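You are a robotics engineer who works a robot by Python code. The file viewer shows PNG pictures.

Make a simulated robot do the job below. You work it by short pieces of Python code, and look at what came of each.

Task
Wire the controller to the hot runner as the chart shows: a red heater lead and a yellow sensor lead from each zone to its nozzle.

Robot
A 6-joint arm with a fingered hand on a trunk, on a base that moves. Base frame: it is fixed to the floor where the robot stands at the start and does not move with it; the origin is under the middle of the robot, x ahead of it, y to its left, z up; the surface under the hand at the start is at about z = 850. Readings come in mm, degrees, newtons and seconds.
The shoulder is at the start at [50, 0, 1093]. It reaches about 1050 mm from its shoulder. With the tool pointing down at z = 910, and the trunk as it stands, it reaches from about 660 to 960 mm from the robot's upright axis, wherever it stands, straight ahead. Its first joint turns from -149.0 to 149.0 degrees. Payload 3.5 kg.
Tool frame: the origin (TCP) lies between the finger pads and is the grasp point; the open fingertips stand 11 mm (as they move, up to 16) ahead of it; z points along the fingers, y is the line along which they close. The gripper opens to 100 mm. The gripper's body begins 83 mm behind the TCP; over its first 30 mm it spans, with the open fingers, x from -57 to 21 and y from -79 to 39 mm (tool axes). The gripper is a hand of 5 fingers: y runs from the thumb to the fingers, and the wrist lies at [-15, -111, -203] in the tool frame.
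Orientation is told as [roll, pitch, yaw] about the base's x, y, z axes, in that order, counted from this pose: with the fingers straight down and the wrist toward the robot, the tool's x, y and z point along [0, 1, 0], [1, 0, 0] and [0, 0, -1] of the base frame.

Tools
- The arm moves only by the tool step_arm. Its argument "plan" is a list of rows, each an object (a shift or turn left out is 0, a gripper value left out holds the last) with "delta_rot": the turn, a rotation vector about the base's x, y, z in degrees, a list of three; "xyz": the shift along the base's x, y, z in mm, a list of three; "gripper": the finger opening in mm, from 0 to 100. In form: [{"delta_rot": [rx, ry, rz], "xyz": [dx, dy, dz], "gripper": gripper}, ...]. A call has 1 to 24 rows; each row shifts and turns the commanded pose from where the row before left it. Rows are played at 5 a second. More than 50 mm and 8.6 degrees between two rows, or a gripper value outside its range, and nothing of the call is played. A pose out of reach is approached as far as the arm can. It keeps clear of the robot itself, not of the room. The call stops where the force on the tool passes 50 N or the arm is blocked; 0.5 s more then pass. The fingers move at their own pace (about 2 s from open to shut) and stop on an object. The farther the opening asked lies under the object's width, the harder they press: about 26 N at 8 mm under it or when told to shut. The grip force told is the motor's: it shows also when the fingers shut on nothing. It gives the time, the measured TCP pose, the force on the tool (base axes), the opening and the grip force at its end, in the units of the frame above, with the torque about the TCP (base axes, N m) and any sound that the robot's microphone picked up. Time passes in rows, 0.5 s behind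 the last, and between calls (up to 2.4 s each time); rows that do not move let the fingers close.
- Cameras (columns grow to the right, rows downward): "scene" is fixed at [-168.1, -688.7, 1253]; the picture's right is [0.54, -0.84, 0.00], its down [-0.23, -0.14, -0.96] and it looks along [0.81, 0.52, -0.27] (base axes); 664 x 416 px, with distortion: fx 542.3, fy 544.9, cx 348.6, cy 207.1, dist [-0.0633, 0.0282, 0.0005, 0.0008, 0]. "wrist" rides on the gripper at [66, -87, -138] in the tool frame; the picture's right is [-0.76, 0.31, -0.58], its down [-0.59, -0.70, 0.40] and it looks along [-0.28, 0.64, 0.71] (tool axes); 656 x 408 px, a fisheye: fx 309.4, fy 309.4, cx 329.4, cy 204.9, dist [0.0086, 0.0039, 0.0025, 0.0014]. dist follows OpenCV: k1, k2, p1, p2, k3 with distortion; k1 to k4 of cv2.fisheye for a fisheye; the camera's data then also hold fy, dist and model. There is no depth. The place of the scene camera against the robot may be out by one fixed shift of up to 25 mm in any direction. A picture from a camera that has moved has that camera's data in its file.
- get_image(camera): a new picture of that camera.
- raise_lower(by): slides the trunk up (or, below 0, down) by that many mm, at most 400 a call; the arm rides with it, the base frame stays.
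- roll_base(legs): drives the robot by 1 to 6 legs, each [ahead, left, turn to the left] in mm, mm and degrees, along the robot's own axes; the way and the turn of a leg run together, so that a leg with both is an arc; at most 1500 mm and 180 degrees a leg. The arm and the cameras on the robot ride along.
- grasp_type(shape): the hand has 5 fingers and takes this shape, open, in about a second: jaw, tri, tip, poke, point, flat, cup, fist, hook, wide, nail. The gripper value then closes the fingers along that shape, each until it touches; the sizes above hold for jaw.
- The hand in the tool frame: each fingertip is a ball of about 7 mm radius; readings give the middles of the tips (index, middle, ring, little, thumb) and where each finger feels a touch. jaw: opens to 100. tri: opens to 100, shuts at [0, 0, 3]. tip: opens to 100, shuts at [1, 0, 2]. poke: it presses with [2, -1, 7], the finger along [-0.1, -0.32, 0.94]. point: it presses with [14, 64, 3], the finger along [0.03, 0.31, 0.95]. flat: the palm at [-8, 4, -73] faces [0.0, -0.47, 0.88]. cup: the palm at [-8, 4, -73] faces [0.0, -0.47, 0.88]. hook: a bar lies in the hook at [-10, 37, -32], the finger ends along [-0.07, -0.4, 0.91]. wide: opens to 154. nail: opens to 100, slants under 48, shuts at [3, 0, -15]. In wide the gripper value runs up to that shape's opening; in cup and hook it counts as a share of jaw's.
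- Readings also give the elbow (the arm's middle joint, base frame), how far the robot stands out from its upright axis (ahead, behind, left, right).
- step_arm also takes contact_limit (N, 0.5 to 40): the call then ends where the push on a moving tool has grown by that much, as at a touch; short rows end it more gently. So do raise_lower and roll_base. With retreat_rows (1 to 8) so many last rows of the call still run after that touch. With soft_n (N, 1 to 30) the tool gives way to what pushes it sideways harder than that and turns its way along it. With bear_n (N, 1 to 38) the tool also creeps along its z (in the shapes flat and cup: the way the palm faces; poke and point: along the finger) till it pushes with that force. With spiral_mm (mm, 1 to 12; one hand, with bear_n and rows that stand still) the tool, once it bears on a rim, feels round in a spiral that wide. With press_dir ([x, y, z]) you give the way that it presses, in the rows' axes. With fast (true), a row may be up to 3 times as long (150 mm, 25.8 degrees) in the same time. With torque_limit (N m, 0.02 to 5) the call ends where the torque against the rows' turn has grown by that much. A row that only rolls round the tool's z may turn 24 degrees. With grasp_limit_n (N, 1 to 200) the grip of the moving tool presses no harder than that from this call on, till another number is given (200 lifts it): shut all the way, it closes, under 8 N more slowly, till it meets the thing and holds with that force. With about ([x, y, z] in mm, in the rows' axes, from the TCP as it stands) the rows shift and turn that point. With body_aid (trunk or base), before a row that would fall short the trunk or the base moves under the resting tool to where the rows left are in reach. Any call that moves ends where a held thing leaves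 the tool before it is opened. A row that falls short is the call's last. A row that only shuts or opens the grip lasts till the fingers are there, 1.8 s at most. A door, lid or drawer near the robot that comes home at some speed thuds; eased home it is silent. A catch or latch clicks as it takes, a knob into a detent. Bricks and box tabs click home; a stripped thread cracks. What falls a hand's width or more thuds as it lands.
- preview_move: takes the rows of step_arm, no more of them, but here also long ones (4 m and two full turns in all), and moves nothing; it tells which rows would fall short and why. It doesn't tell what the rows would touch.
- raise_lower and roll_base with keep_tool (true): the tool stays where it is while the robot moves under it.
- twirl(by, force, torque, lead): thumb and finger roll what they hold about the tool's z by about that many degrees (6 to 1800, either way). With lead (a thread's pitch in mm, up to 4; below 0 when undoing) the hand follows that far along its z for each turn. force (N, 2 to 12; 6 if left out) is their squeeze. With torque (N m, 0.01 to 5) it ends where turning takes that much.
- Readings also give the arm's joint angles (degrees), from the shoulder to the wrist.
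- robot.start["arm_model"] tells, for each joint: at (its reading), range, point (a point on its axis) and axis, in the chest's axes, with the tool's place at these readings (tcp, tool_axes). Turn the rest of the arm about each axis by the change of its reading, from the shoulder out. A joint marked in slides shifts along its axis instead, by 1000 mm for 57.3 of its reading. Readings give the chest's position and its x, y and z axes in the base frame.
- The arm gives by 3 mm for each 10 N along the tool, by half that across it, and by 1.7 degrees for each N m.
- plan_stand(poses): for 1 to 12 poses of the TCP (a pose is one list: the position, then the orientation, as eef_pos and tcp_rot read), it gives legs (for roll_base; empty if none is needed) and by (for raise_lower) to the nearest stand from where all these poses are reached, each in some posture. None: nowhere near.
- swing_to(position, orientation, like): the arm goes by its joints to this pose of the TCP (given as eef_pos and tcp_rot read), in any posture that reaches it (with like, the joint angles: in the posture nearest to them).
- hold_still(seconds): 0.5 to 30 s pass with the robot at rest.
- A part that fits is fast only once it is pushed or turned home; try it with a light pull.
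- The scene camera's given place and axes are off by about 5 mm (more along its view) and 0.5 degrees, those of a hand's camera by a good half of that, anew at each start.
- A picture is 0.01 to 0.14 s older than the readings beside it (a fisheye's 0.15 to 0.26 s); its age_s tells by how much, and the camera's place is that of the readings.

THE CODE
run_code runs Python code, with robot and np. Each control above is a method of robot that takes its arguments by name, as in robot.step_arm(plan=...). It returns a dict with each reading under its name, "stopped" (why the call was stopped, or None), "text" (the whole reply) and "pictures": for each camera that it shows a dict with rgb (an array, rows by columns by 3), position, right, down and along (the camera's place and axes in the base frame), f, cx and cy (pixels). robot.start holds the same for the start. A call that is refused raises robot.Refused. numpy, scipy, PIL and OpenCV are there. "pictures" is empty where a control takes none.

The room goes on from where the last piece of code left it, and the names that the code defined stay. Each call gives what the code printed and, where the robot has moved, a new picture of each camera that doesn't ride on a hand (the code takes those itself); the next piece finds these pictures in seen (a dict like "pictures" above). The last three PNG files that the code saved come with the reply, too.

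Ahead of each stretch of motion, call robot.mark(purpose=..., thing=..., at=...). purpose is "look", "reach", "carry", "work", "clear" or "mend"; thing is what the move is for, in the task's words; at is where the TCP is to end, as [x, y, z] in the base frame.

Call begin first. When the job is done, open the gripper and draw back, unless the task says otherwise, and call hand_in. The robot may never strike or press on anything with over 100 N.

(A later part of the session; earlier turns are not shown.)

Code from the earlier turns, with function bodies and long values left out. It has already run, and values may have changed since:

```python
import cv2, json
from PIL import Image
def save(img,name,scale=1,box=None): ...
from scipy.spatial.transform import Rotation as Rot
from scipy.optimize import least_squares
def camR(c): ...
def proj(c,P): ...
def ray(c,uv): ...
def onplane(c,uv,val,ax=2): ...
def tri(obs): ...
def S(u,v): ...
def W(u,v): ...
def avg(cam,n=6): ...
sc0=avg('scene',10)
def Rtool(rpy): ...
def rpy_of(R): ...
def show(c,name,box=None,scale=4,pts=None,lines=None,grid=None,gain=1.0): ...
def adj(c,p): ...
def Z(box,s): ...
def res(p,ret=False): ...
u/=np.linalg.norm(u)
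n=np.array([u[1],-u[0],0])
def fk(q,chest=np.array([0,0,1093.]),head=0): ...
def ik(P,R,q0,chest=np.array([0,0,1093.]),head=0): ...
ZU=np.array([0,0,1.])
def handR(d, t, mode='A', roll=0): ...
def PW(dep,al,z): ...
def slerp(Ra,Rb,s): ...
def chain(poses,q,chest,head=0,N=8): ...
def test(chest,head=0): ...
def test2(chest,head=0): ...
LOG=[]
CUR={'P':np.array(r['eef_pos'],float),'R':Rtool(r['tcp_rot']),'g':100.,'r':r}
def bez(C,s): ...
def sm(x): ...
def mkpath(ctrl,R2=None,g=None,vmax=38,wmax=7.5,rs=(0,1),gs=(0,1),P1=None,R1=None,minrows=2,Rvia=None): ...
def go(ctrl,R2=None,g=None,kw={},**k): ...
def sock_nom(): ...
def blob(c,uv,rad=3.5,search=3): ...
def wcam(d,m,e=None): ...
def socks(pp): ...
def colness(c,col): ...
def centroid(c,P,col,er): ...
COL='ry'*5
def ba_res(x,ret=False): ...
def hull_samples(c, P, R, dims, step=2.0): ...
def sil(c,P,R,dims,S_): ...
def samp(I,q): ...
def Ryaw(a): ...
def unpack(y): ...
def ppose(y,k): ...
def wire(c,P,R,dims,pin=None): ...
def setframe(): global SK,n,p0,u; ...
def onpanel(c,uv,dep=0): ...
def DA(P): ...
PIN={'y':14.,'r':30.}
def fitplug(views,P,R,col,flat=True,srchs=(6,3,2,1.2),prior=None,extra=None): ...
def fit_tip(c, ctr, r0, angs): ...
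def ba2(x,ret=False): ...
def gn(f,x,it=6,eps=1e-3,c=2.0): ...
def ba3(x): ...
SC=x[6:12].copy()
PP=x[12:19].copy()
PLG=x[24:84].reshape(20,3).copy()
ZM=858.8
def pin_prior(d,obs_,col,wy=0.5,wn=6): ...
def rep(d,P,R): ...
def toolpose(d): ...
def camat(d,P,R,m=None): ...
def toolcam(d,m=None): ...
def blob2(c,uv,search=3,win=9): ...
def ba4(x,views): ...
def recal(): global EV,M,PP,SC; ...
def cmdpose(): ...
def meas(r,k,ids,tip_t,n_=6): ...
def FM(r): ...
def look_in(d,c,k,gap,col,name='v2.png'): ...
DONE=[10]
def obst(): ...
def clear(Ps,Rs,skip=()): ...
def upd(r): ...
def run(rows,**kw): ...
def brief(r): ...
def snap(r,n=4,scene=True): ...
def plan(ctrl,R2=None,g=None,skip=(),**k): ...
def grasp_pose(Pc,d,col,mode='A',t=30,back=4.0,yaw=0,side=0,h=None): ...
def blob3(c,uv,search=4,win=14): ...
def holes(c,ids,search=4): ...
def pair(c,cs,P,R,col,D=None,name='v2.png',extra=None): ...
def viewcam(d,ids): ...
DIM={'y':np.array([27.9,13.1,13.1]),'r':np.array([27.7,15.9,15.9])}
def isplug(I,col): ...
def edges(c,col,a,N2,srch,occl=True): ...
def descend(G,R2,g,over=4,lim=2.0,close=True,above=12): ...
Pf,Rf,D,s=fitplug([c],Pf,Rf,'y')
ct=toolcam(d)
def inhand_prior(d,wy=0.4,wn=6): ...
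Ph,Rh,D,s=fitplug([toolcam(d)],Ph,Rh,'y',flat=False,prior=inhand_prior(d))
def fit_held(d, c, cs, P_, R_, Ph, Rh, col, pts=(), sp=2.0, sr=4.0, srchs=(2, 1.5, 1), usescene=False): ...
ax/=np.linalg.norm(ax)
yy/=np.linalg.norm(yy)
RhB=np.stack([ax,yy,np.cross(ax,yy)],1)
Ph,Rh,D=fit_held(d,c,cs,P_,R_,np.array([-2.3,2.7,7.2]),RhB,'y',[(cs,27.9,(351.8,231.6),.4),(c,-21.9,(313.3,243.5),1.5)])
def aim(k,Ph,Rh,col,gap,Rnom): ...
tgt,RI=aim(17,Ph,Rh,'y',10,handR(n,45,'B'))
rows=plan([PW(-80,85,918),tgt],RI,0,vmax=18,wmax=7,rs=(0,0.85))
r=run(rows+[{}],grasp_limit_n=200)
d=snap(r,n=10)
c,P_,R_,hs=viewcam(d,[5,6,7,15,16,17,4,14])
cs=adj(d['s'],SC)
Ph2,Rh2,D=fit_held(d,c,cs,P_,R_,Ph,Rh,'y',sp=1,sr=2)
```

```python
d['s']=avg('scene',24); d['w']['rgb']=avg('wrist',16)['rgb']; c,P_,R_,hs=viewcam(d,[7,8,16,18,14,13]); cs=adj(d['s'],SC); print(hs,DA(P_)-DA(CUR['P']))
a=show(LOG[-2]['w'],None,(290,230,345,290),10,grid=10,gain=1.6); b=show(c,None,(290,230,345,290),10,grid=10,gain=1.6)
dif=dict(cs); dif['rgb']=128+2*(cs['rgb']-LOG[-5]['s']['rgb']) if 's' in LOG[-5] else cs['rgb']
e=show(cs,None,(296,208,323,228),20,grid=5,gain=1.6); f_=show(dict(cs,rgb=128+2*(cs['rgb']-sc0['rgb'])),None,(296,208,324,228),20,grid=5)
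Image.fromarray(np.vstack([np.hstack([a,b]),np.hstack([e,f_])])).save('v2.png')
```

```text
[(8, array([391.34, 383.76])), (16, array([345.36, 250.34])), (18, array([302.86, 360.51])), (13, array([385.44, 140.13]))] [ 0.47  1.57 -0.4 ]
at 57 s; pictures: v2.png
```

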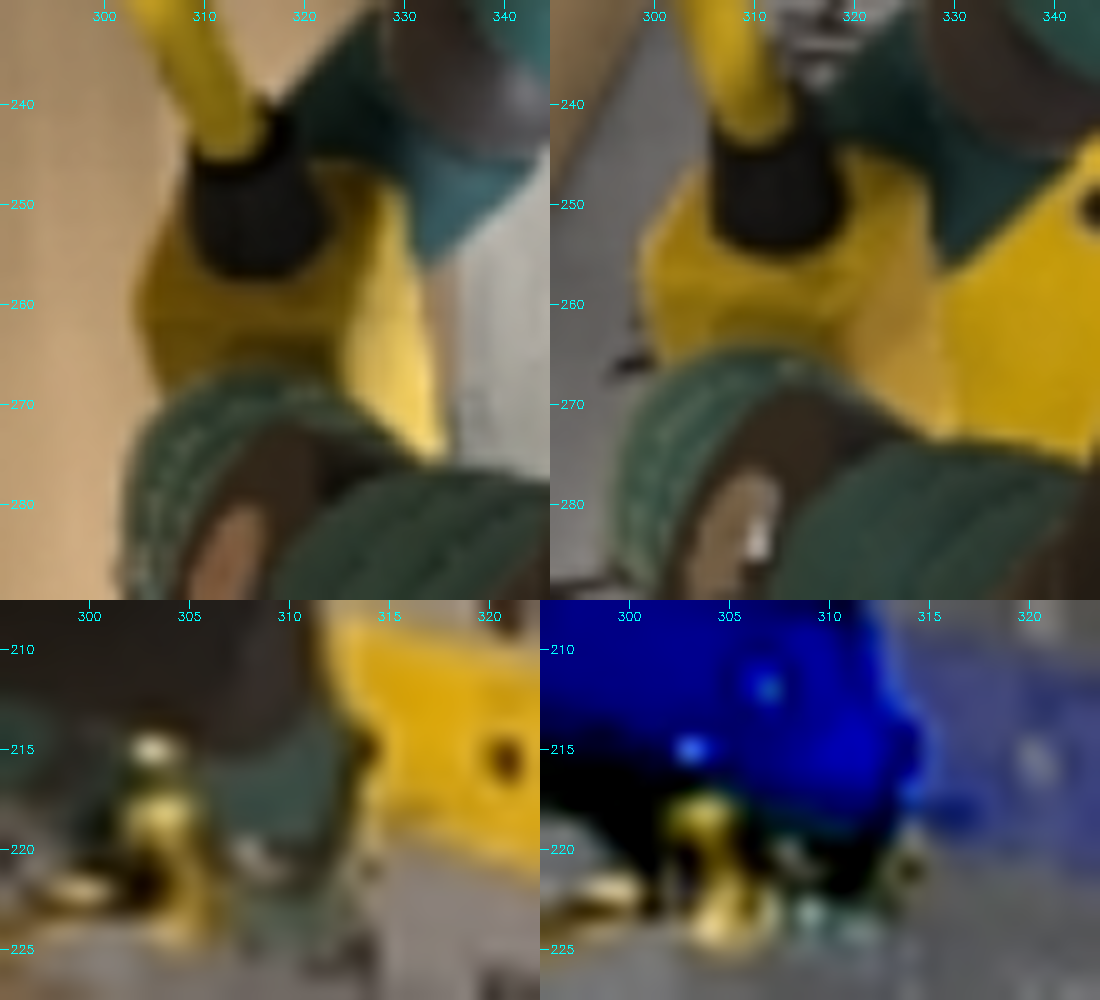

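```python
Ph,Rh,D=fit_held(d,c,cs,P_,R_,Ph+[2,-1,0],Rh,'y',[(cs,27.9,(317.6,218.0),.4),(c,-21.9,(310.2,241.3),.7)],sp=2,sr=1.5)
def offs(k,P_,R_,Ph,Rh,col):
    T=P_+R_@(Ph+Rh[:,0]*(DIM[col][0]/2+PIN[col])); o_=DA(T)-DA(SK[k]); a=R_@Rh[:,0]
    print('tip-hole',o_,'axis yaw/pitch',np.degrees([a@u,a[2]])); return o_,a
o_,a=offs(17,P_,R_,Ph,Rh,'y')
robot.mark(purpose='work',thing='yellow sensor plug into nozzle C',at=(CUR['P']+n*25).tolist())
def enter(o_,a,col,depth,lim=6,turn=True):
    # line up while closing the gap to 2.5 mm, then go in to the given depth
    ax=np.cross(a,n) if turn else np.zeros(3); L=DIM[col][0]/2+PIN[col]+5
    dl=-u*o_[1]-ZU*o_[2]-np.cross(ax,a*L)+n*max(-o_[0]-3,0); g0=min(-o_[0],3)
    rows=[{'xyz':(dl/2).tolist(),'delta_rot':(np.degrees(ax)/2).tolist()}]*2
    rows+=[{'xyz':(n*g0/2).tolist()}]*2+[{'xyz':(n*1.5).tolist()}]*2
    k=int(np.ceil((depth-3)/(2 if col=='y' else 4))); rows+=[{'xyz':(n*(depth-3)/k).tolist()}]*k
    return run(rows+[{}],contact_limit=lim)
r=enter(o_,a,'y',9)
d=snap(r,n=8); c,P_,R_,hs=viewcam(d,[7,8,16,18,14,13]); cs=adj(d['s'],SC); print([k for k,b in hs],'true-cmd',DA(P_)-DA(CUR['P']))
o_,a=offs(17,P_,R_,Ph,Rh,'y'); pair(c,cs,P_+R_@Ph,R_@Rh,'y',extra=[P_+R_@(Ph-Rh[:,0]*14),P_+R_@(Ph-Rh[:,0]*22),SK[17]])
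```

```text
plug in tool [0.32 1.23 7.41] pitch up -1.0 yaw vs n -2.3 roll 0.7
  cost 1.9 edges [7] ptres [array([-0.4, -0. ]), array([-0.3, -0.2])] axis in tool [-0.69 -0.08  0.72]
tip-hole [-11.57  -0.82  -2.97] axis yaw/pitch [-2.29 -1.04]
t 58.9 DA [-25.1 116.  910.4] cmd [-24.4 116.9 909.8] F [-5.5 -0.7 -0.9] M [-8. 49. 20.] gf 26.6 tips [1.1, 12.7, 4.0] [0.2, -9.3, 2.2] q [16, 56, -73, -142]
  >> touch: [[1.3, 8.6, 3.1], -, -, -, [-0.1, -3.7, 1.3]]
[8, 18, 14, 13] true-cmd [-0.62  0.61 -0.7 ]
tip-hole [ 7.97 -0.84  0.06] axis yaw/pitch [0.03 0.09]
at 59 s; pictures: scene, v2.png
```

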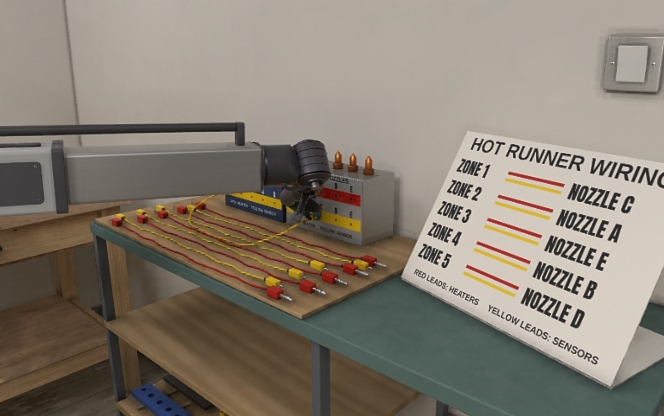

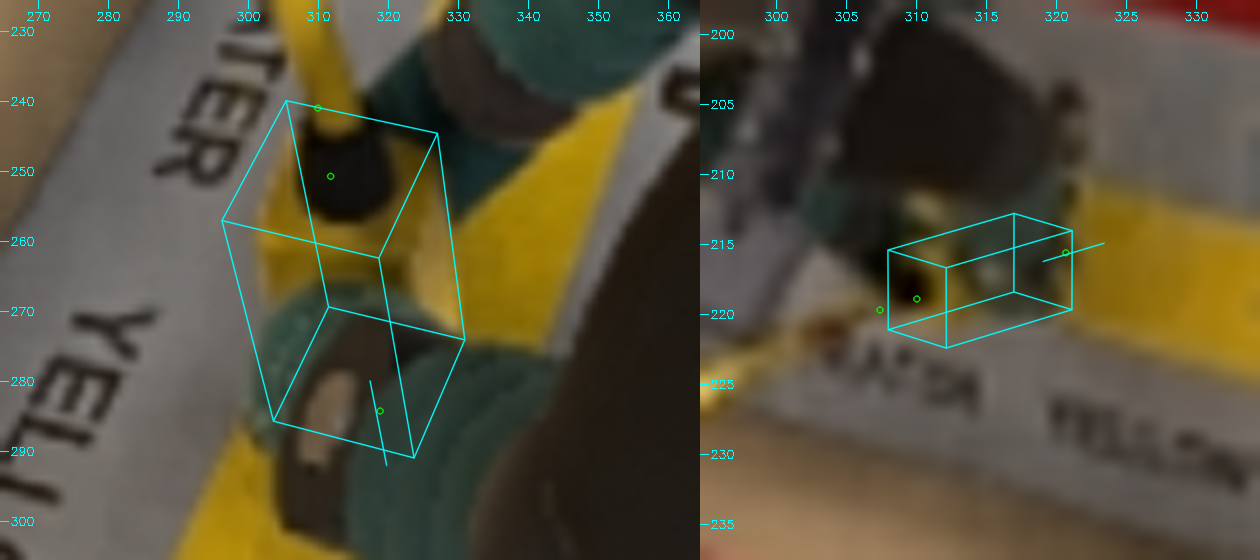

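```python
rows=[{'xyz':(n*1.5-ZU*.5-u*.3).tolist()}]*2+[{'xyz':(n*1.5).tolist()}]*7+[{}]
r=run(rows,contact_limit=16)
d=snap(r,n=8); c,P_,R_,hs=viewcam(d,[7,8,16,18,14,13]); cs=adj(d['s'],SC); print([k for k,b in hs],'true-cmd',DA(P_)-DA(CUR['P']))
def seat(k,col,gap=0): return SK[k]-n*(DIM[col][0]/2+gap),Ryaw(PP[2])
pair(c,cs,*seat(17,'y'),'y',extra=[SK[17]-n*28,SK[17]-n*36])
```

```text
t 61.1 DA [-17.5 115.9 909.4] cmd [-10.5 115.8 908.7] F [-18.    0.2  -1.1] M [48. 18. 80.] gf 26.5 tips [1.1, 12.7, 4.0] [1.5, -7.8, 2.2] q [16, 55, -73, -142]
  >> touch: [[1.9, 9.4, 3.4], -, -, -, [2.4, -2.9, 2.1]]
  >> heard: snap
[8, 18, 14, 13] true-cmd [-7.17  1.86  0.36]
at 61 s; pictures: scene, v2.png
```

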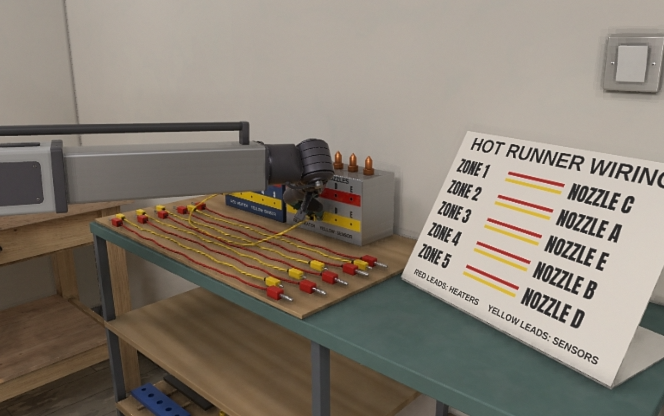

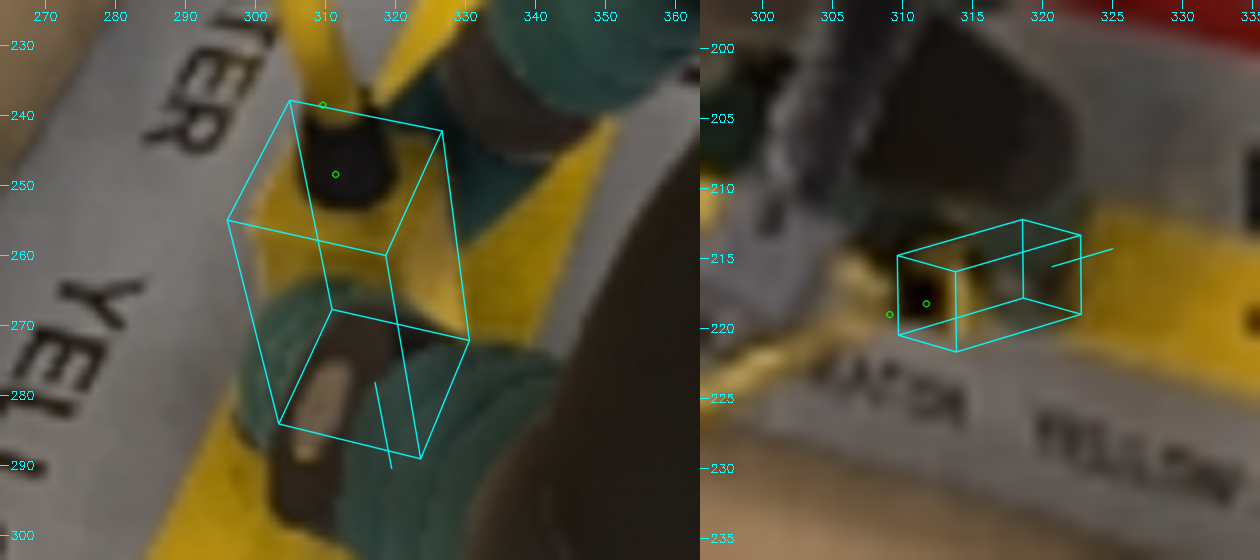

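```python
def release(back,g=20):
    r=run([{'xyz':(-n*back/3).tolist()}]*3+[{}]*2)
    r=run([{'gripper':g}]); return r
robot.mark(purpose='clear',thing='yellow sensor plug in nozzle C',at=(CUR['P']-n*9).tolist())
r=release(9.5); DONE.append(17)
d=snap(r,n=10); c,P_,R_,hs=viewcam(d,[7,8,16,18,14,13]); cs=adj(d['s'],SC)
a=show(cs,None,(140,185,350,290),6,gain=1.2); b=show(dict(cs,rgb=128+2*(cs['rgb']/cs['rgb'][330:400,400:480].mean()-sc0['rgb']/sc0['rgb'][330:400,400:480].mean())*sc0['rgb'][330:400,400:480].mean()),None,(140,185,350,290),6)
Image.fromarray(np.vstack([a,b])).save('v1.png'); pair(c,cs,*seat(17,'y'),'y',extra=[SK[17]-n*28,SK[17]-n*36])
```

```text
t 62.3 DA [-19.1 115.8 908.6] cmd [-19.6 115.8 908.7] F [-1.7  1.3 -0.5] M [18. 13. 10.] gf 25.9 tips [1.8, 13.3, 3.1] [1.4, -7.5, 1.5] q [16, 56, -73, -142]
  >> touch: [[1.3, 9.3, 2.6], -, -, -, [0.6, -2.9, 2.8]]
t 63.8 DA [-18.8 114.6 909. ] cmd [-19.5 115.9 908.6] F [-0.8  1.   0. ] M [  3. -20.  60.] gf 0.2 tips [1.8, 16.8, 2.7] [1.6, -10.3, 1.5] q [16, 56, -73, -142]
  >> touch: [[1.6, 10.9, 1.6], -, -, -, -]
at 64 s; pictures: scene, v1.png, v2.png
```

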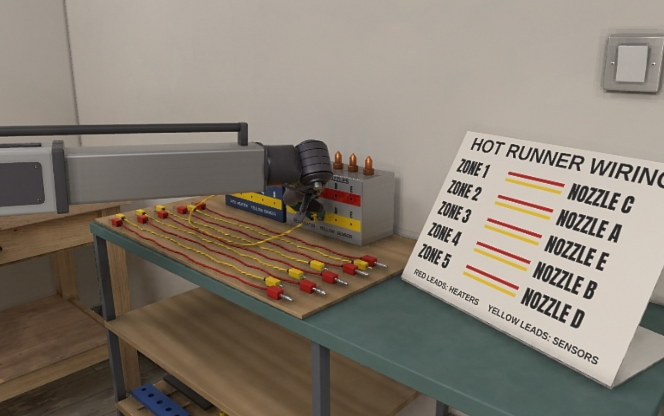

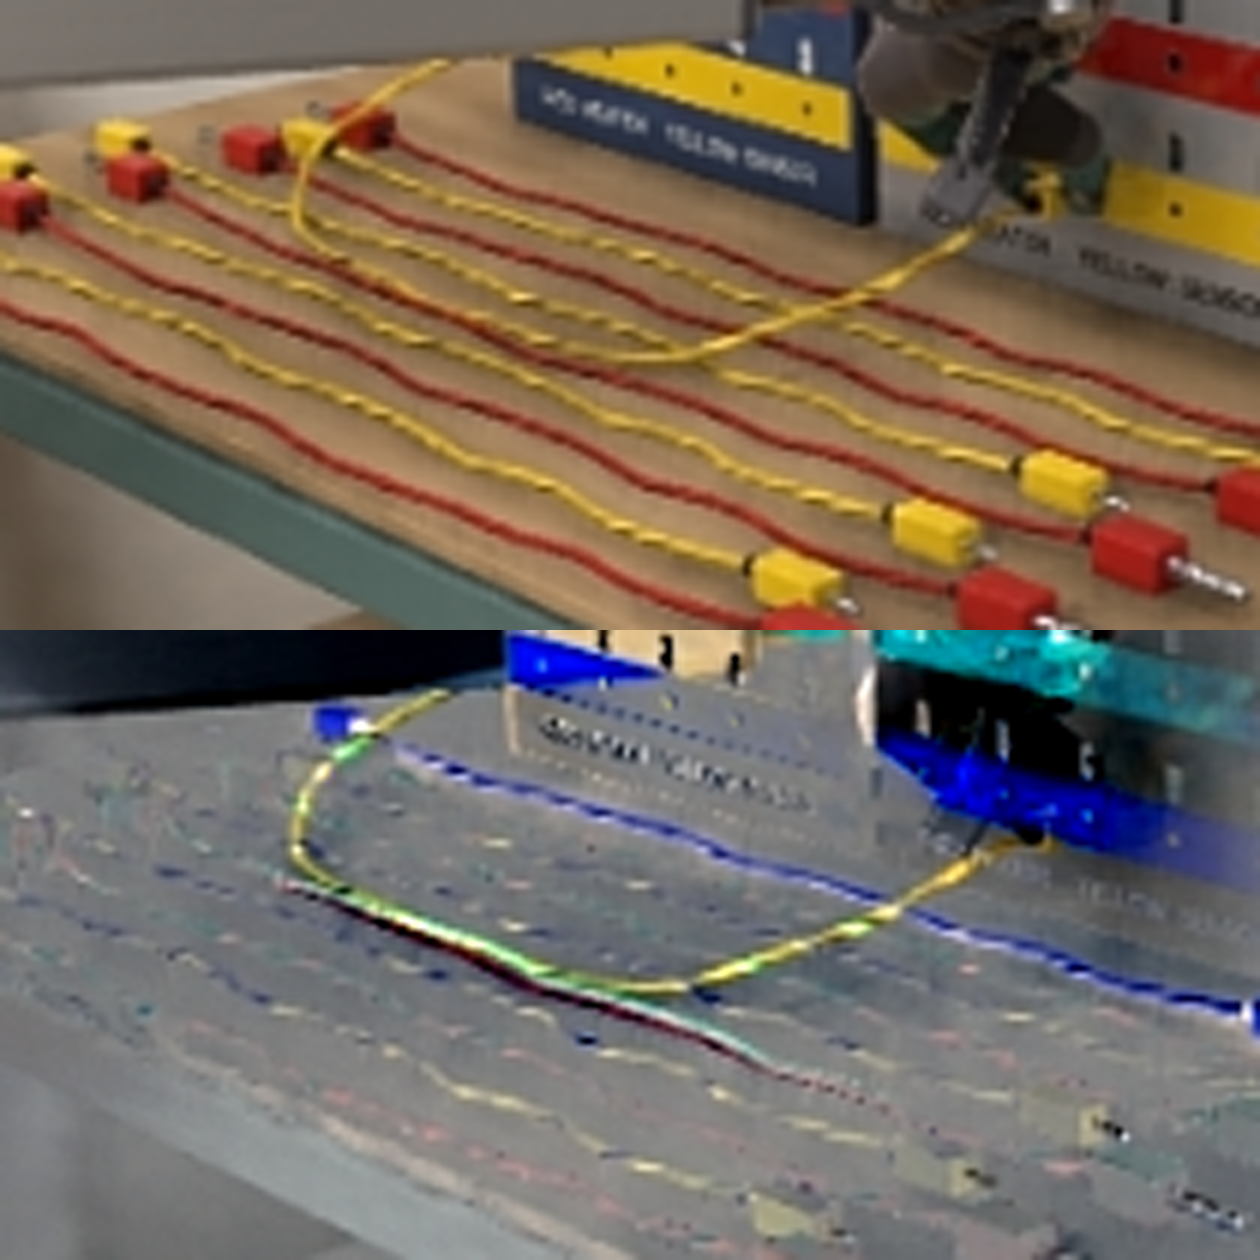

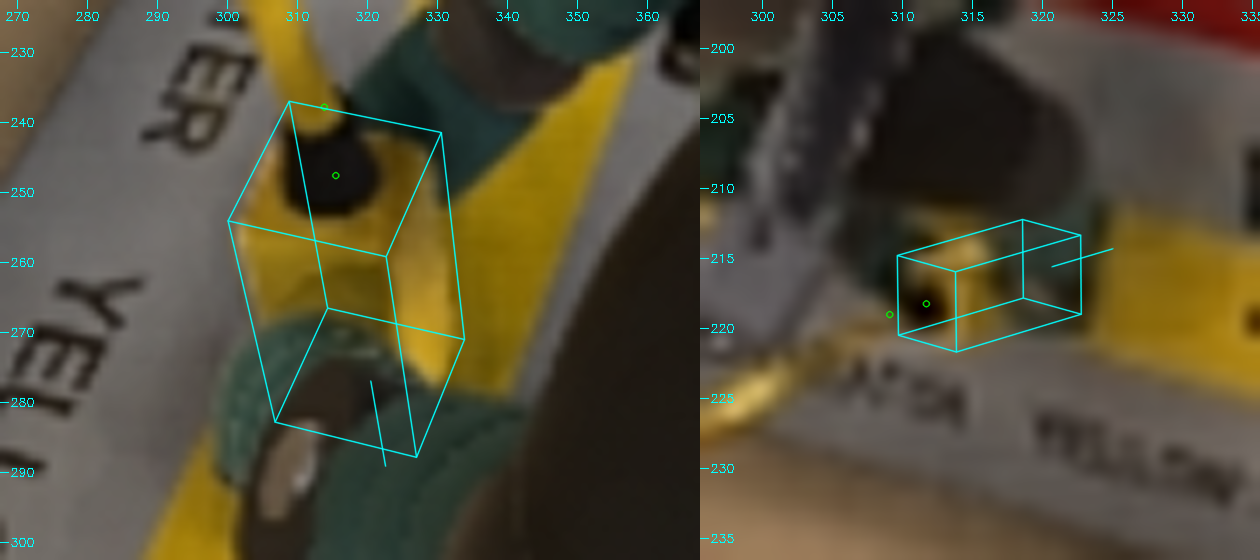

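```python
def PLUGP(k): return np.r_[PLG[k,:2],ZM+DIM[COL[k%10]][2]/2],Ryaw(PLG[k,2])
def to_hover(k,mode,back=4,yaw=0,g=20,up=48,mid=1005,t=None,off=12):
    Pc,Rc=PLUGP(k); col=COL[k%10]; t=t or (30 if mode=='A' else 45)
    G,R=grasp_pose(Pc,Rc[:,0],col,mode,t,back,yaw); hov=G+ZU*up-R[:,1]*off
    P1=CUR['P']; a1=DA(P1);a2=DA(hov); w1=P1-CUR['R'][:,2]*85
    dm=min(-110,a2[0]); ctrl=[w1,PW(min(DA(w1)[0]-20,dm),a1[1]*.7+a2[1]*.3,max(mid,w1[2])),PW(dm-10,a1[1]*.15+a2[1]*.85,mid),hov+ZU*45,hov]
    rows,Ps,Rs=mkpath(ctrl,R,None,rs=(0.1,0.9),vmax=45,wmax=8)
    for row in rows[len(rows)//3:]: row['gripper']=float(g)
    print(len(rows),'rows;',robot.preview_move(plan=rows)['text'].split('\nfingertips')[0][:300],clear(Ps[1:],Rs[1:]),'hover',DA(hov))
    return rows,G
rows,G=to_hover(7,'A',back=24,g=17)
rows[0]['gripper']=24.
```

```text
18 rows; every row is in reach {'box': (19.9, 0, 1), 'p17': (5.7, 0, 0)} hover [-103.23  482.31  919.57]
at 64 s; pictures: scene
```

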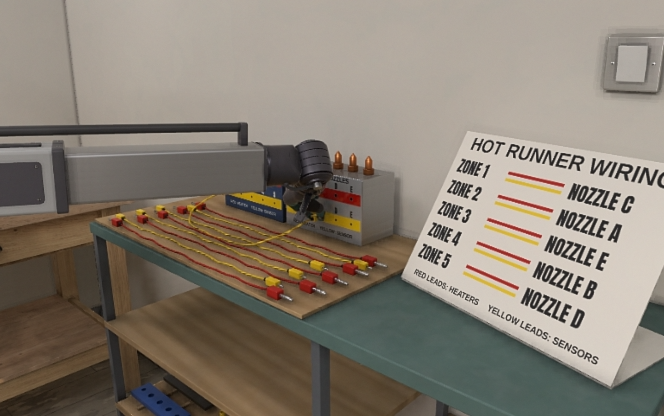

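```python
rows,G=to_hover(7,'A',back=24,g=18,t=24,up=52); rows[0]['gripper']=24.
robot.mark(purpose='reach',thing='second yellow sensor lead, left plug',at=(G+u*19).tolist())
r=run(rows+[{}])
def hover_look(k,r,ids=range(20),full=True,usescene=False,init=None):
    d=snap(r,n=6); P_,R_=toolpose(d); P_=(P_+CUR['P'])/2; c=camat(d,P_,R_); cs=adj(d['s'],SC); col=COL[k%10]
    Pf,Rf,D,s=fitplug([c]+([cs] if usescene else []),*(init or PLUGP(k)),col); print('plug',DA(Pf),'moved',s.x,'cost',round(s.cost,1),len(s.fun))
    im=show(c,None,(100,90,500,408),3,lines=wire(c,Pf,Rf,DIM[col],PIN[col]),gain=1.15); Image.fromarray(im).save('v1.png')
    return d,c,cs,Pf,Rf
d,c,cs,Pf,Rf=hover_look(7,r)
```

```text
18 rows; every row is in reach {'box': (19.6, 0, 1), 'p17': (5.4, 0, 0)} hover [-103.24  482.61  923.72]
t 68.6 DA [-103.4  482.   925.4] cmd [-103.8  482.   923.1] F [ 0.4 -0.  -0.1] M [18. 13.  0.] gf 0.0 tips [1.1, 15.8, 2.2] [0.5, -17.3, 3.0] q [10, 16, -51, 12]
plug [-92.35 507.62 865.35] moved [-0.98 -0.22 -0.36] cost 2.1 51
at 70 s; pictures: scene, v1.png
```

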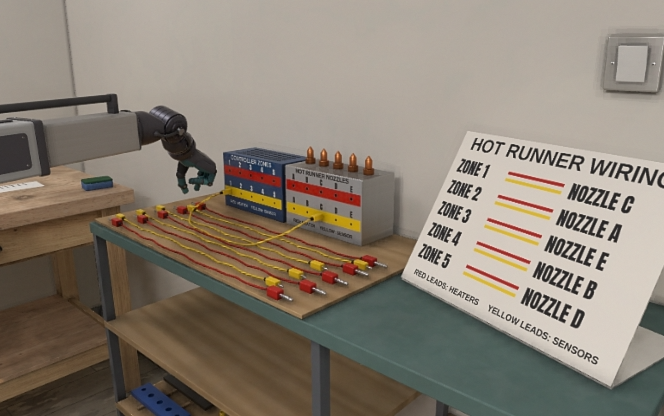

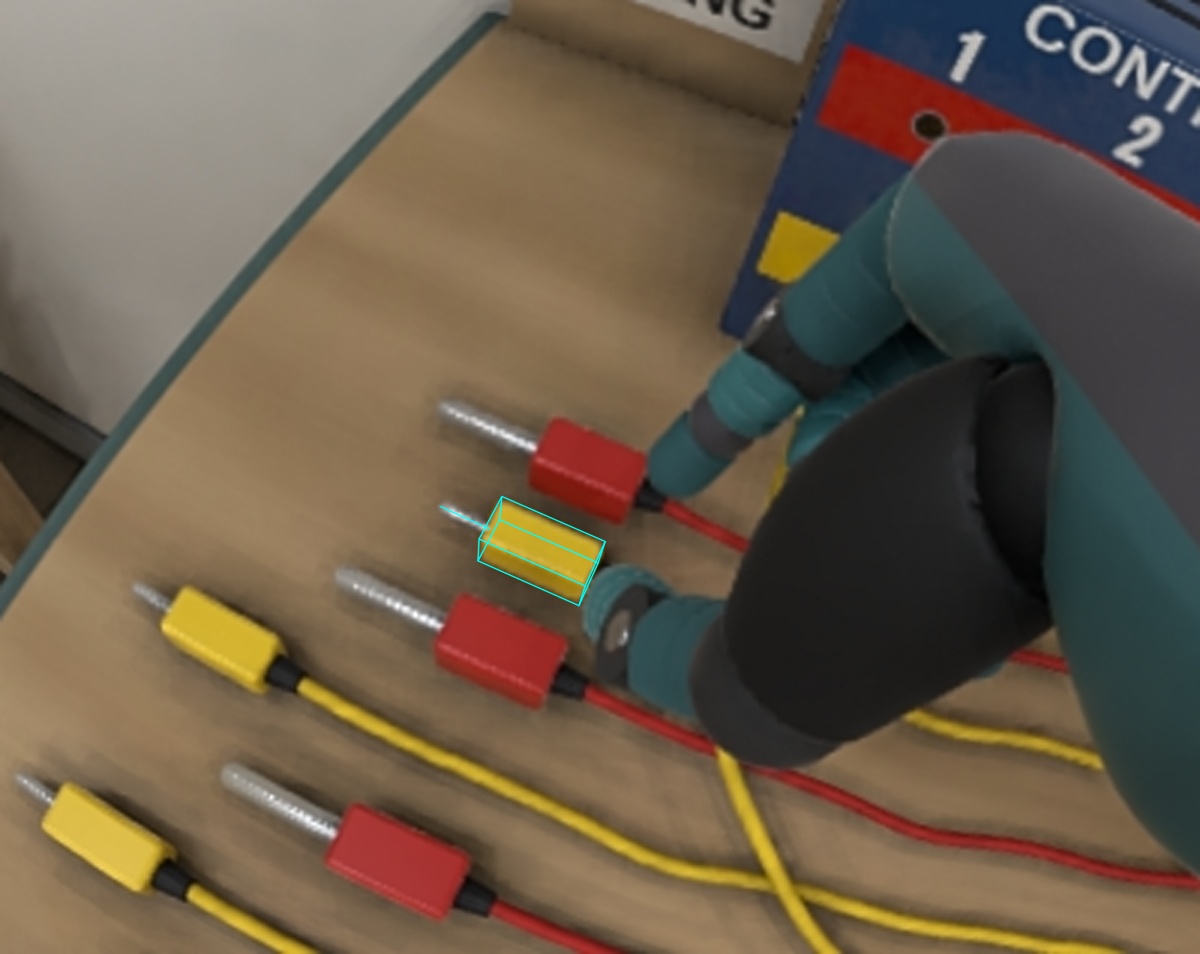

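```python
Gb,R_g=grasp_pose(Pf,Rf[:,0],'y','A',24,back=23,side=-0.7,h=12); G,_=grasp_pose(Pf,Rf[:,0],'y','A',24,back=4.5,side=-0.7,h=11)
rows,Ps,Rs=mkpath([Gb+ZU*30,Gb+ZU*2,Gb+(G-Gb)*.15],R_g,15,vmax=8,wmax=2)
rows+=[{'xyz':((G-Ps[-1])/4).tolist()}]*4+[{'xyz':[0,0,-1.5]}]*3
print(clear(Ps+[G],Rs+[R_g]))
r=run(rows,contact_limit=3); print('vs G',DA(CUR['P'])-DA(G))
d,c,cs,Pf2,Rf2=hover_look(7,r,init=(Pf,Rf)); P_,R_=toolpose(d); print(DA(d['tips'][[0,4]]@R_.T+P_)-DA(Pf2))
```

```text
{'mat': (16.6, 9, 10)}
t 76.2 DA [-92.  500.9 872.1] cmd [-90.6 502.3 871.3] F [-0.  -0.4  1. ] M [ 10.   2. -10.] gf 0.1 tips [1.2, 14.6, 2.2] [0.1, -15.9, 3.3] q [11, 16, -46, 13]
  >> touch: [-, -, -, -, [-5.6, -15.0, 12.3]]
  >> stopped in row 15: the force on the tool changed by as much as was asked; the commanded pose now lies on the r
vs G [ 1.    0.48 -1.4 ]
plug [-91.71 507.45 865.35] moved [ 0.6  -0.28  0.57] cost 3.9 37
[[ 14.06  -3.9    4.77]
 [-16.45  -4.48   3.53]]
at 76 s; pictures: scene, v1.png
```

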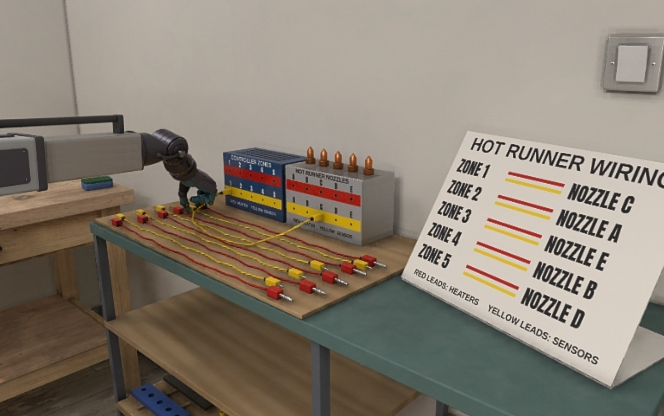

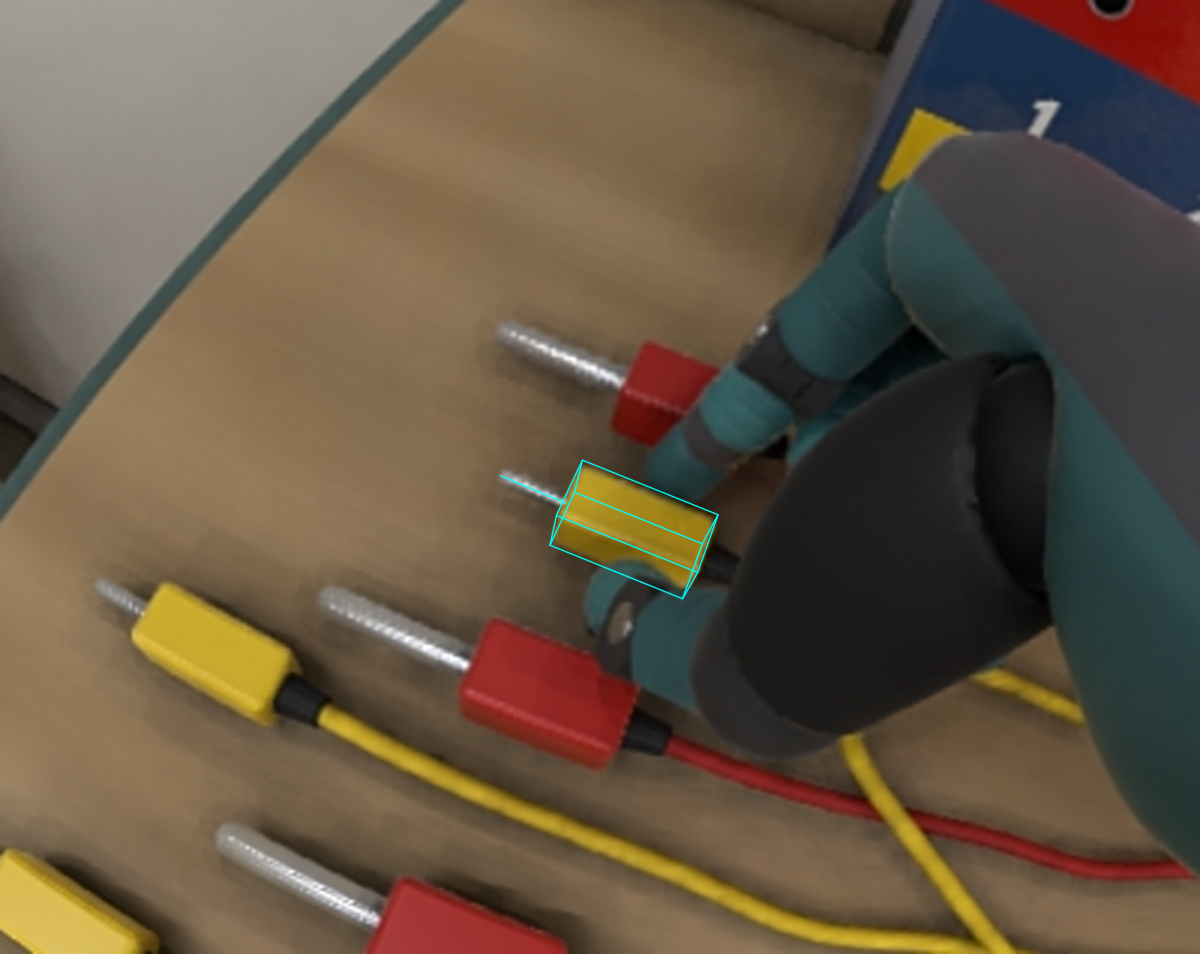

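```python
H={}
def pinch(k,Pf,Rf,mode):
    col=COL[k%10]; r=run([{'gripper':0},{}]); d=snap(r,n=4,scene=False); ct=toolcam(d); P_,R_=toolpose(d); P_=(P_+CUR['P'])/2
    Ph=R_.T@(Pf-P_); Ph[1]=d['tips'][[0,4],1].mean()+.3; ax=R_.T@Rf[:,0]; ax[1]=0; ax/=np.linalg.norm(ax); yy=np.array([0,1.,0]); Rh=np.stack([ax,yy,np.cross(ax,yy)],1)
    Ph,Rh,D=fit_held(d,ct,None,np.zeros(3),np.eye(3),Ph,Rh,col,sp=2,sr=2.5,srchs=(4,2,1))
    H.update(col=col,mode=mode,Ph=Ph,Rh=Rh,R0=CUR['R'].copy(),d0=d,t=np.degrees(np.arcsin(abs(CUR['R'][2,0])))); return d
def carry(ks,ctrl,gap=10,vmax=22,rs=(0.12,0.85),**kw):
    tgt,RI=aim(ks,H['Ph'],H['Rh'],H['col'],gap,handR(n,H['t'],H['mode'])); H['k']=ks
    rows=plan([CUR['P']+ZU*55]+ctrl+[tgt-n*35+ZU*8,tgt],RI,None,vmax=vmax,wmax=7,rs=rs,**kw); return rows,tgt
def held_look(r,n_=12):
    ks=H['k']; col=H['col']; d=snap(r,n=n_); P_,R_=toolpose(d); c=camat(d,P_,R_); q=proj(c,SK)
    ids=[j for j in range(20) if abs(DA(SK[j])[1]-DA(SK[ks])[1])<120 and not HAND[int(np.clip(q[j,1],0,407)),int(np.clip(q[j,0],0,655))]]
    c,P_,R_,hs=viewcam(d,ids); cs=adj(d['s'],SC); print('holes',[(k,(b-proj(c,SK[k])[0]).round(1).tolist()) for k,b in hs],'true-cmd',DA(P_)-DA(CUR['P']))
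    H.update(d=d,c=c,cs=cs,P=P_,R=R_); return d
def refit(pts=(),sp=1.5,sr=2.5,srchs=(4,2,1),keep=True,gain=1.6):
    d,c,cs,P_,R_,col=H['d'],H['c'],H['cs'],H['P'],H['R'],H['col']
    pp=[({'w':c,'s':cs}[a],{'tip':DIM[col][0]/2+PIN[col],'boot':-21.9,'bootc':-17.5}.get(b,b),np.array(uv),sg) for a,b,uv,sg in pts]
    Ph,Rh,D=fit_held(d,c,cs,P_,R_,H['Ph'],H['Rh'],col,pp,sp,sr,srchs)
    H['Ph1'],H['Rh1']=Ph,Rh; H['o'],H['a']=offs(H['k'],P_,R_,Ph,Rh,col)
    P=P_+R_@Ph;R=R_@Rh; L=DIM[col][0]/2+PIN[col]; ex=[P+R[:,0]*L,P-R[:,0]*21.9,SK[H['k']]]
    m=P+R[:,0]*(L/2-8); q=proj(c,m)[0].round(); hw=60 if col=='y' else 75; sc_=6 if col=='y' else 5
    a=show(c,None,(q[0]-hw,q[1]-33,q[0]+hw,q[1]+33),sc_,gain=gain,pts=proj(c,ex),grid=10,lines=[(e_,e_+.15) for e_ in D[0][2]]+wire(c,P,R,DIM[col]))
    a2=show(c,None,(q[0]-hw,q[1]-33,q[0]+hw,q[1]+33),sc_,gain=gain,grid=10)
    q=proj(cs,m)[0].round(); hw=15 if col=='y' else 20; s2=18 if col=='y' else 14; hh=a.shape[0]//s2//2+1; bx=(q[0]-hw,q[1]-hh,q[0]+hw,q[1]+hh)
    b=show(cs,None,bx,s2,gain=1.5,pts=proj(cs,ex),grid=5)[:a.shape[0]]
    g0=cs['rgb'][330:400,400:480].mean()/sc0['rgb'][330:400,400:480].mean()
    b2=show(dict(cs,rgb=128+2.5*(cs['rgb']/g0-sc0['rgb'])),None,bx,s2,grid=5)[:a.shape[0]]
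    Image.fromarray(np.vstack([np.hstack([a,b]),np.hstack([a2,b2])])).save('v2.png')
# mask of the hand in the wrist picture
HAND=np.zeros((408,656),np.uint8)
cv2.fillPoly(HAND,[np.array([(296,285),(285,270),(290,240),(312,240),(340,205),(392,150),(410,128),(450,130),(510,160),(580,190),(600,215),(656,200),(656,408),(510,408),(455,345),(445,312),(400,325),(365,345),(330,335),(300,305)],np.int32)],1)
HAND=cv2.dilate(HAND,np.ones((9,9),np.uint8))>0
robot.mark(purpose='reach',thing='second yellow sensor lead, left plug',at=CUR['P'].tolist())
d=pinch(7,Pf2,Rf2,'A')
rows,tgt=carry(12,[PW(-125,480,965),PW(-125,385,950)])
robot.mark(purpose='carry',thing='second yellow sensor lead, left plug to zone 3',at=tgt.tolist())
r=run(rows+[{}]); held_look(r); refit()
```

```text
t 77.5 DA [-92.3 501.3 872.5] cmd [-91.1 501.5 872.4] F [ 0.3 -0.4  0.8] M [ 5. 31. 10.] gf 11.7 tips [2.7, 9.6, 3.3] [-0.8, -11.5, 2.7] q [11, 16, -46, 13]
  >> touch: [[2.3, 5.7, 2.7], -, -, -, [-1.0, -7.4, 2.7]]
plug in tool [ 2.14 -1.06  7.69] pitch up 23.5 yaw vs n -0.7 roll 1.4
  cost 2.8 edges [28] ptres [] axis in tool [ 0.9  -0.16  0.4 ]
19 rows; every row is in reach {'mat': (16.3, 0, 10)}
t 81.9 DA [-43.4 370.4 909. ] cmd [-43.6 370.4 908.9] F [ 0.9 -0.5  0.7] M [-23. -44.  10.] gf 11.8 tips [1.7, 9.0, 1.9] [-2.8, -12.3, 3.7] q [17, -43, -89, 125]
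  >> touch: [[0.4, 5.0, 3.4], -, -, -, [-2.3, -7.9, 2.9]]
holes [] true-cmd [ 0.66 -0.66  0.08]
plug in tool [ 0.7  -1.02  9.21] pitch up -1.1 yaw vs n -2.8 roll 12.0
  cost 9.8 edges [33] ptres [] axis in tool [ 0.9  -0.11  0.42]
tip-hole [-10.52  -1.44  -3.44] axis yaw/pitch [-2.83 -1.07]
at 82 s; pictures: scene, v2.png
```

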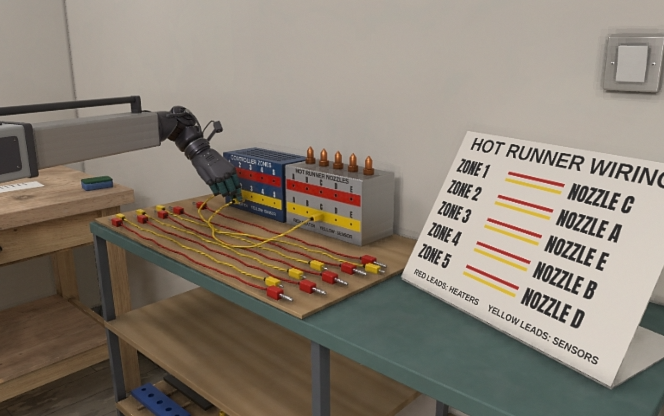

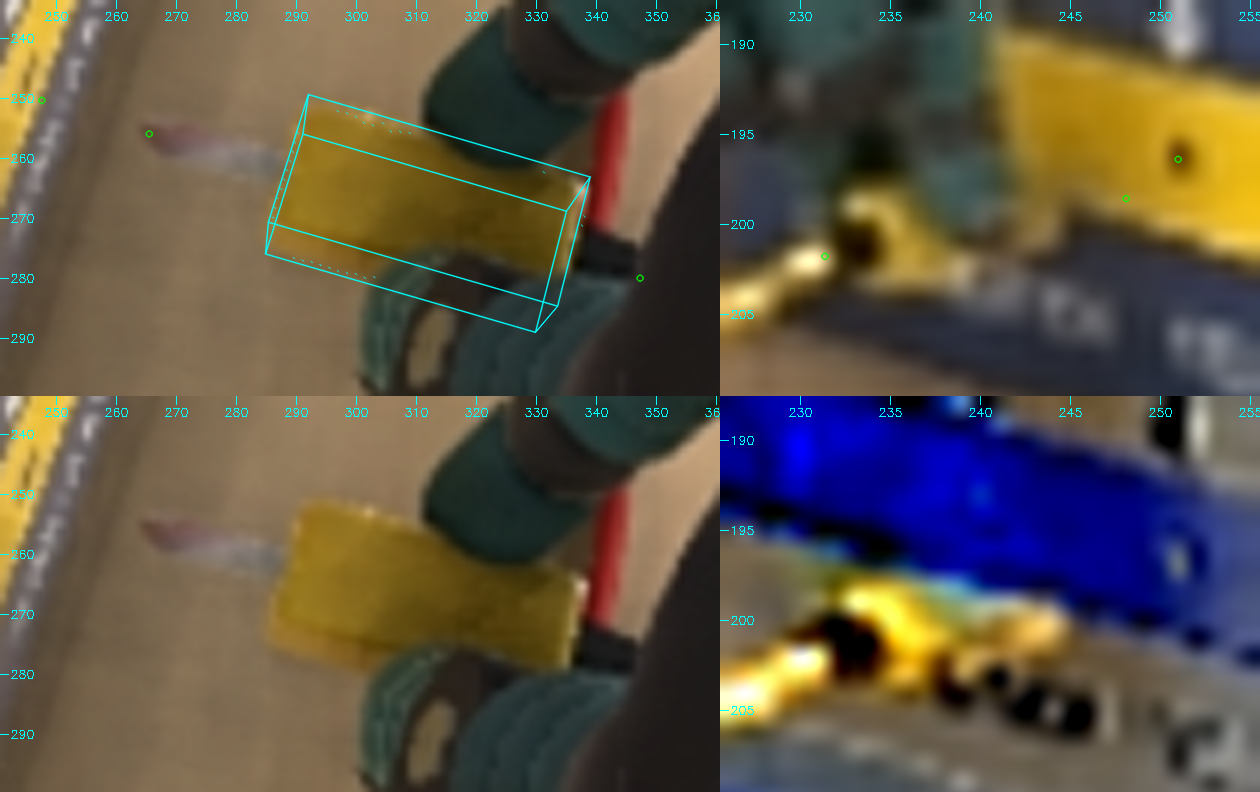

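```python
def viewcam(d,ids):
    P_,R_=toolpose(d)
    if 'Pc' in d and np.linalg.norm(d['r'].get('mean force',d['r']['force']))<2.5 and np.linalg.norm(d['Pc']-P_)<3.5: P_=(P_+d['Pc'])/2; R_=slerp(R_,d['Rc'],.3)
    c=camat(d,P_,R_); hs=holes(c,ids)
    def f(e):
        cc=adj(c,e); return np.r_[e[:3]/0.7,e[3:]/0.06,np.concatenate([(proj(cc,SK[j])[0]-b)/.4 for j,b in hs]+[[]])]
    e=least_squares(f,np.zeros(6),loss='soft_l1').x if hs else np.zeros(6)
    return adj(c,e),P_+e[:3],Rot.from_rotvec(np.radians(e[3:])).as_matrix()@R_,hs
c,P_,R_,hs=viewcam(H['d'],[]); H.update(c=c,P=P_,R=R_)
refit([('w','tip',(264.3,256.0),.5),('s','bootc',(233.0,201.2),.4)],sp=2,sr=4)
show(c,'v1.png',(200,60,400,340),3,pts=proj(c,SK),gain=1.3)
```

```text
plug in tool [ 1.09 -1.42  8.46] pitch up 0.7 yaw vs n -1.4 roll 13.1
  cost 8.9 edges [33] ptres [array([ 0.5, -0.1]), array([-0.3,  0.1])] axis in tool [ 0.91 -0.14  0.39]
tip-hole [-10.71  -0.06  -1.77] axis yaw/pitch [-1.44  0.69]
at 82 s; pictures: v2.png, v1.png
```

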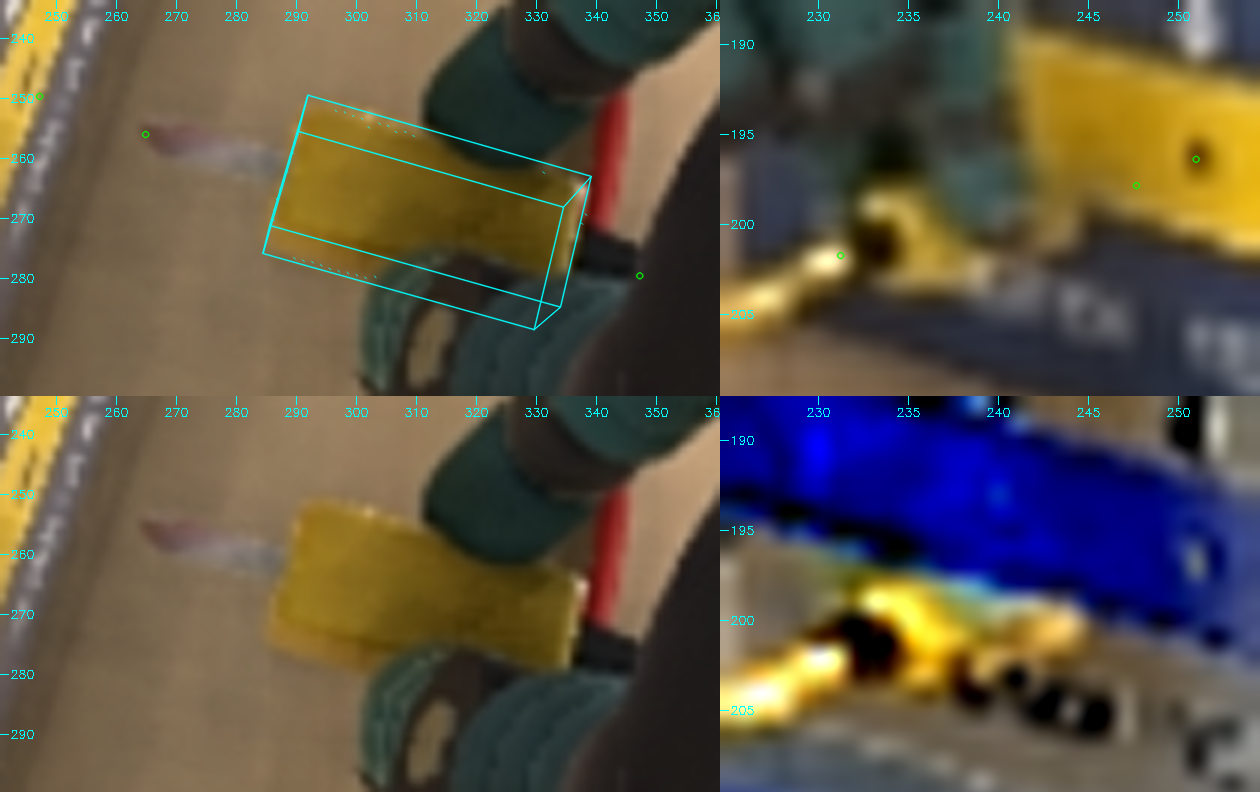

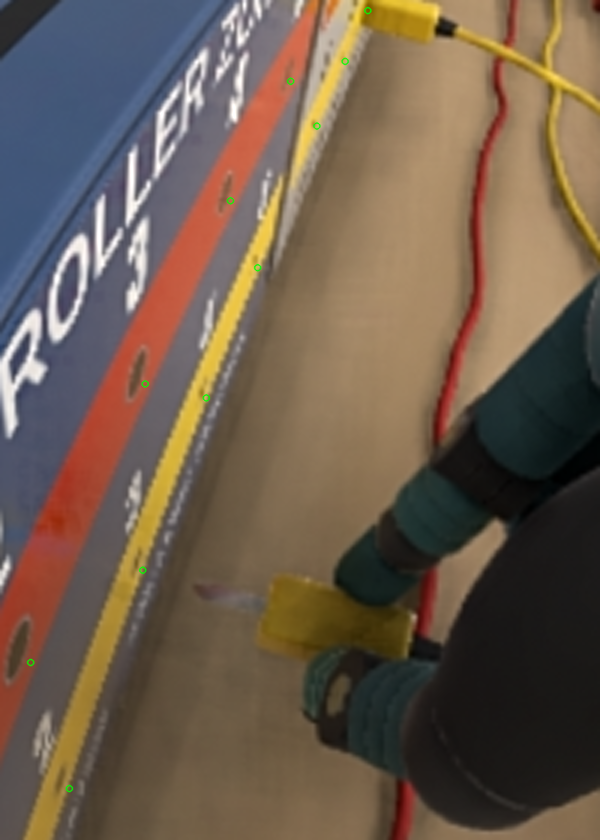

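```python
def holes(c,ids,search=None):
    out=[]; st_=0.25; g=np.arange(-17,17.01,st_); A_,Z_=np.meshgrid(g,g); CN={k:colness(c,k) for k in 'ry'}
    for k in ids:
        if k in DONE: continue
        col='r' if k<10 else 'y'; q0=proj(c,SK[k])[0]
        if not(8<q0[0]<648 and 8<q0[1]<400) or HAND[int(q0[1]),int(q0[0])]: continue
        X=SK[k]+A_[...,None]*u+Z_[...,None]*ZU; q=proj(c,X.reshape(-1,3)).reshape(len(g),len(g),2); p=samp(CN[col],q).astype(np.float32)
        r1,r2,r3=(3.8,5.6,8) if col=='r' else (2.2,3.8,6.5)
        kk=np.arange(-r3,r3+.01,st_); rr=np.hypot(*np.meshgrid(kk,kk)); kd=(rr<r1)/(rr<r1).sum(); kr=((rr>r2)&(rr<r3))/((rr>r2)&(rr<r3)).sum()
        md=cv2.filter2D(p,-1,kd); mr=cv2.filter2D(p,-1,kr); sd=np.sqrt(np.maximum(cv2.filter2D(p*p,-1,kr)-mr**2,0))
        sc_=mr-md; m=(abs(A_)<5)&(abs(Z_)<9); s2=np.where(m,sc_-sd,-1e3); j,i=np.unravel_index(s2.argmax(),s2.shape)
        if s2[j,i]<4 or sc_[j,i]<0.13*mr[j,i] or mr[j,i]<35: continue
        w=np.clip(sc_-0.7*sc_[j,i],0,None)*(np.hypot(A_-g[i],Z_-g[j])<3.5)
        out.append((k,proj(c,SK[k]+u*(w*A_).sum()/w.sum()+ZU*(w*Z_).sum()/w.sum())[0]))
    return out
def held_look(r,n_=12,d=None):
    ks=H['k']; d=d or snap(r,n=n_)
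    ids=[j for j in range(20) if abs(DA(SK[j])[1]-DA(SK[ks])[1])<120]
    c,P_,R_,hs=viewcam(d,ids); cs=adj(d['s'],SC); print('holes',[(k,(b-proj(c,SK[k])[0]).round(1).tolist()) for k,b in hs],'true-cmd',DA(P_)-DA(CUR['P']))
    H.update(d=d,c=c,cs=cs,P=P_,R=R_,hs=hs); return d
held_look(None,d=H['d'])
refit([('w','tip',(264.3,256.0),.5),('s','bootc',(233.0,201.2),.4)],sp=2,sr=4)
```

```text
holes [(1, [-0.7, -0.1]), (2, [-0.1, 0.1]), (3, [0.3, 0.0]), (4, [0.6, 0.2]), (12, [0.0, -0.4])] true-cmd [-1.23  0.41 -0.84]
plug in tool [ 1.34 -1.7   7.82] pitch up 0.4 yaw vs n -1.1 roll 13.5
  cost 10.8 edges [32] ptres [array([0.3, 0.1]), array([-1. ,  0.2])] axis in tool [ 0.91 -0.14  0.39]
tip-hole [-12.25   1.16  -2.11] axis yaw/pitch [-1.07  0.4 ]
at 82 s; pictures: v2.png
```

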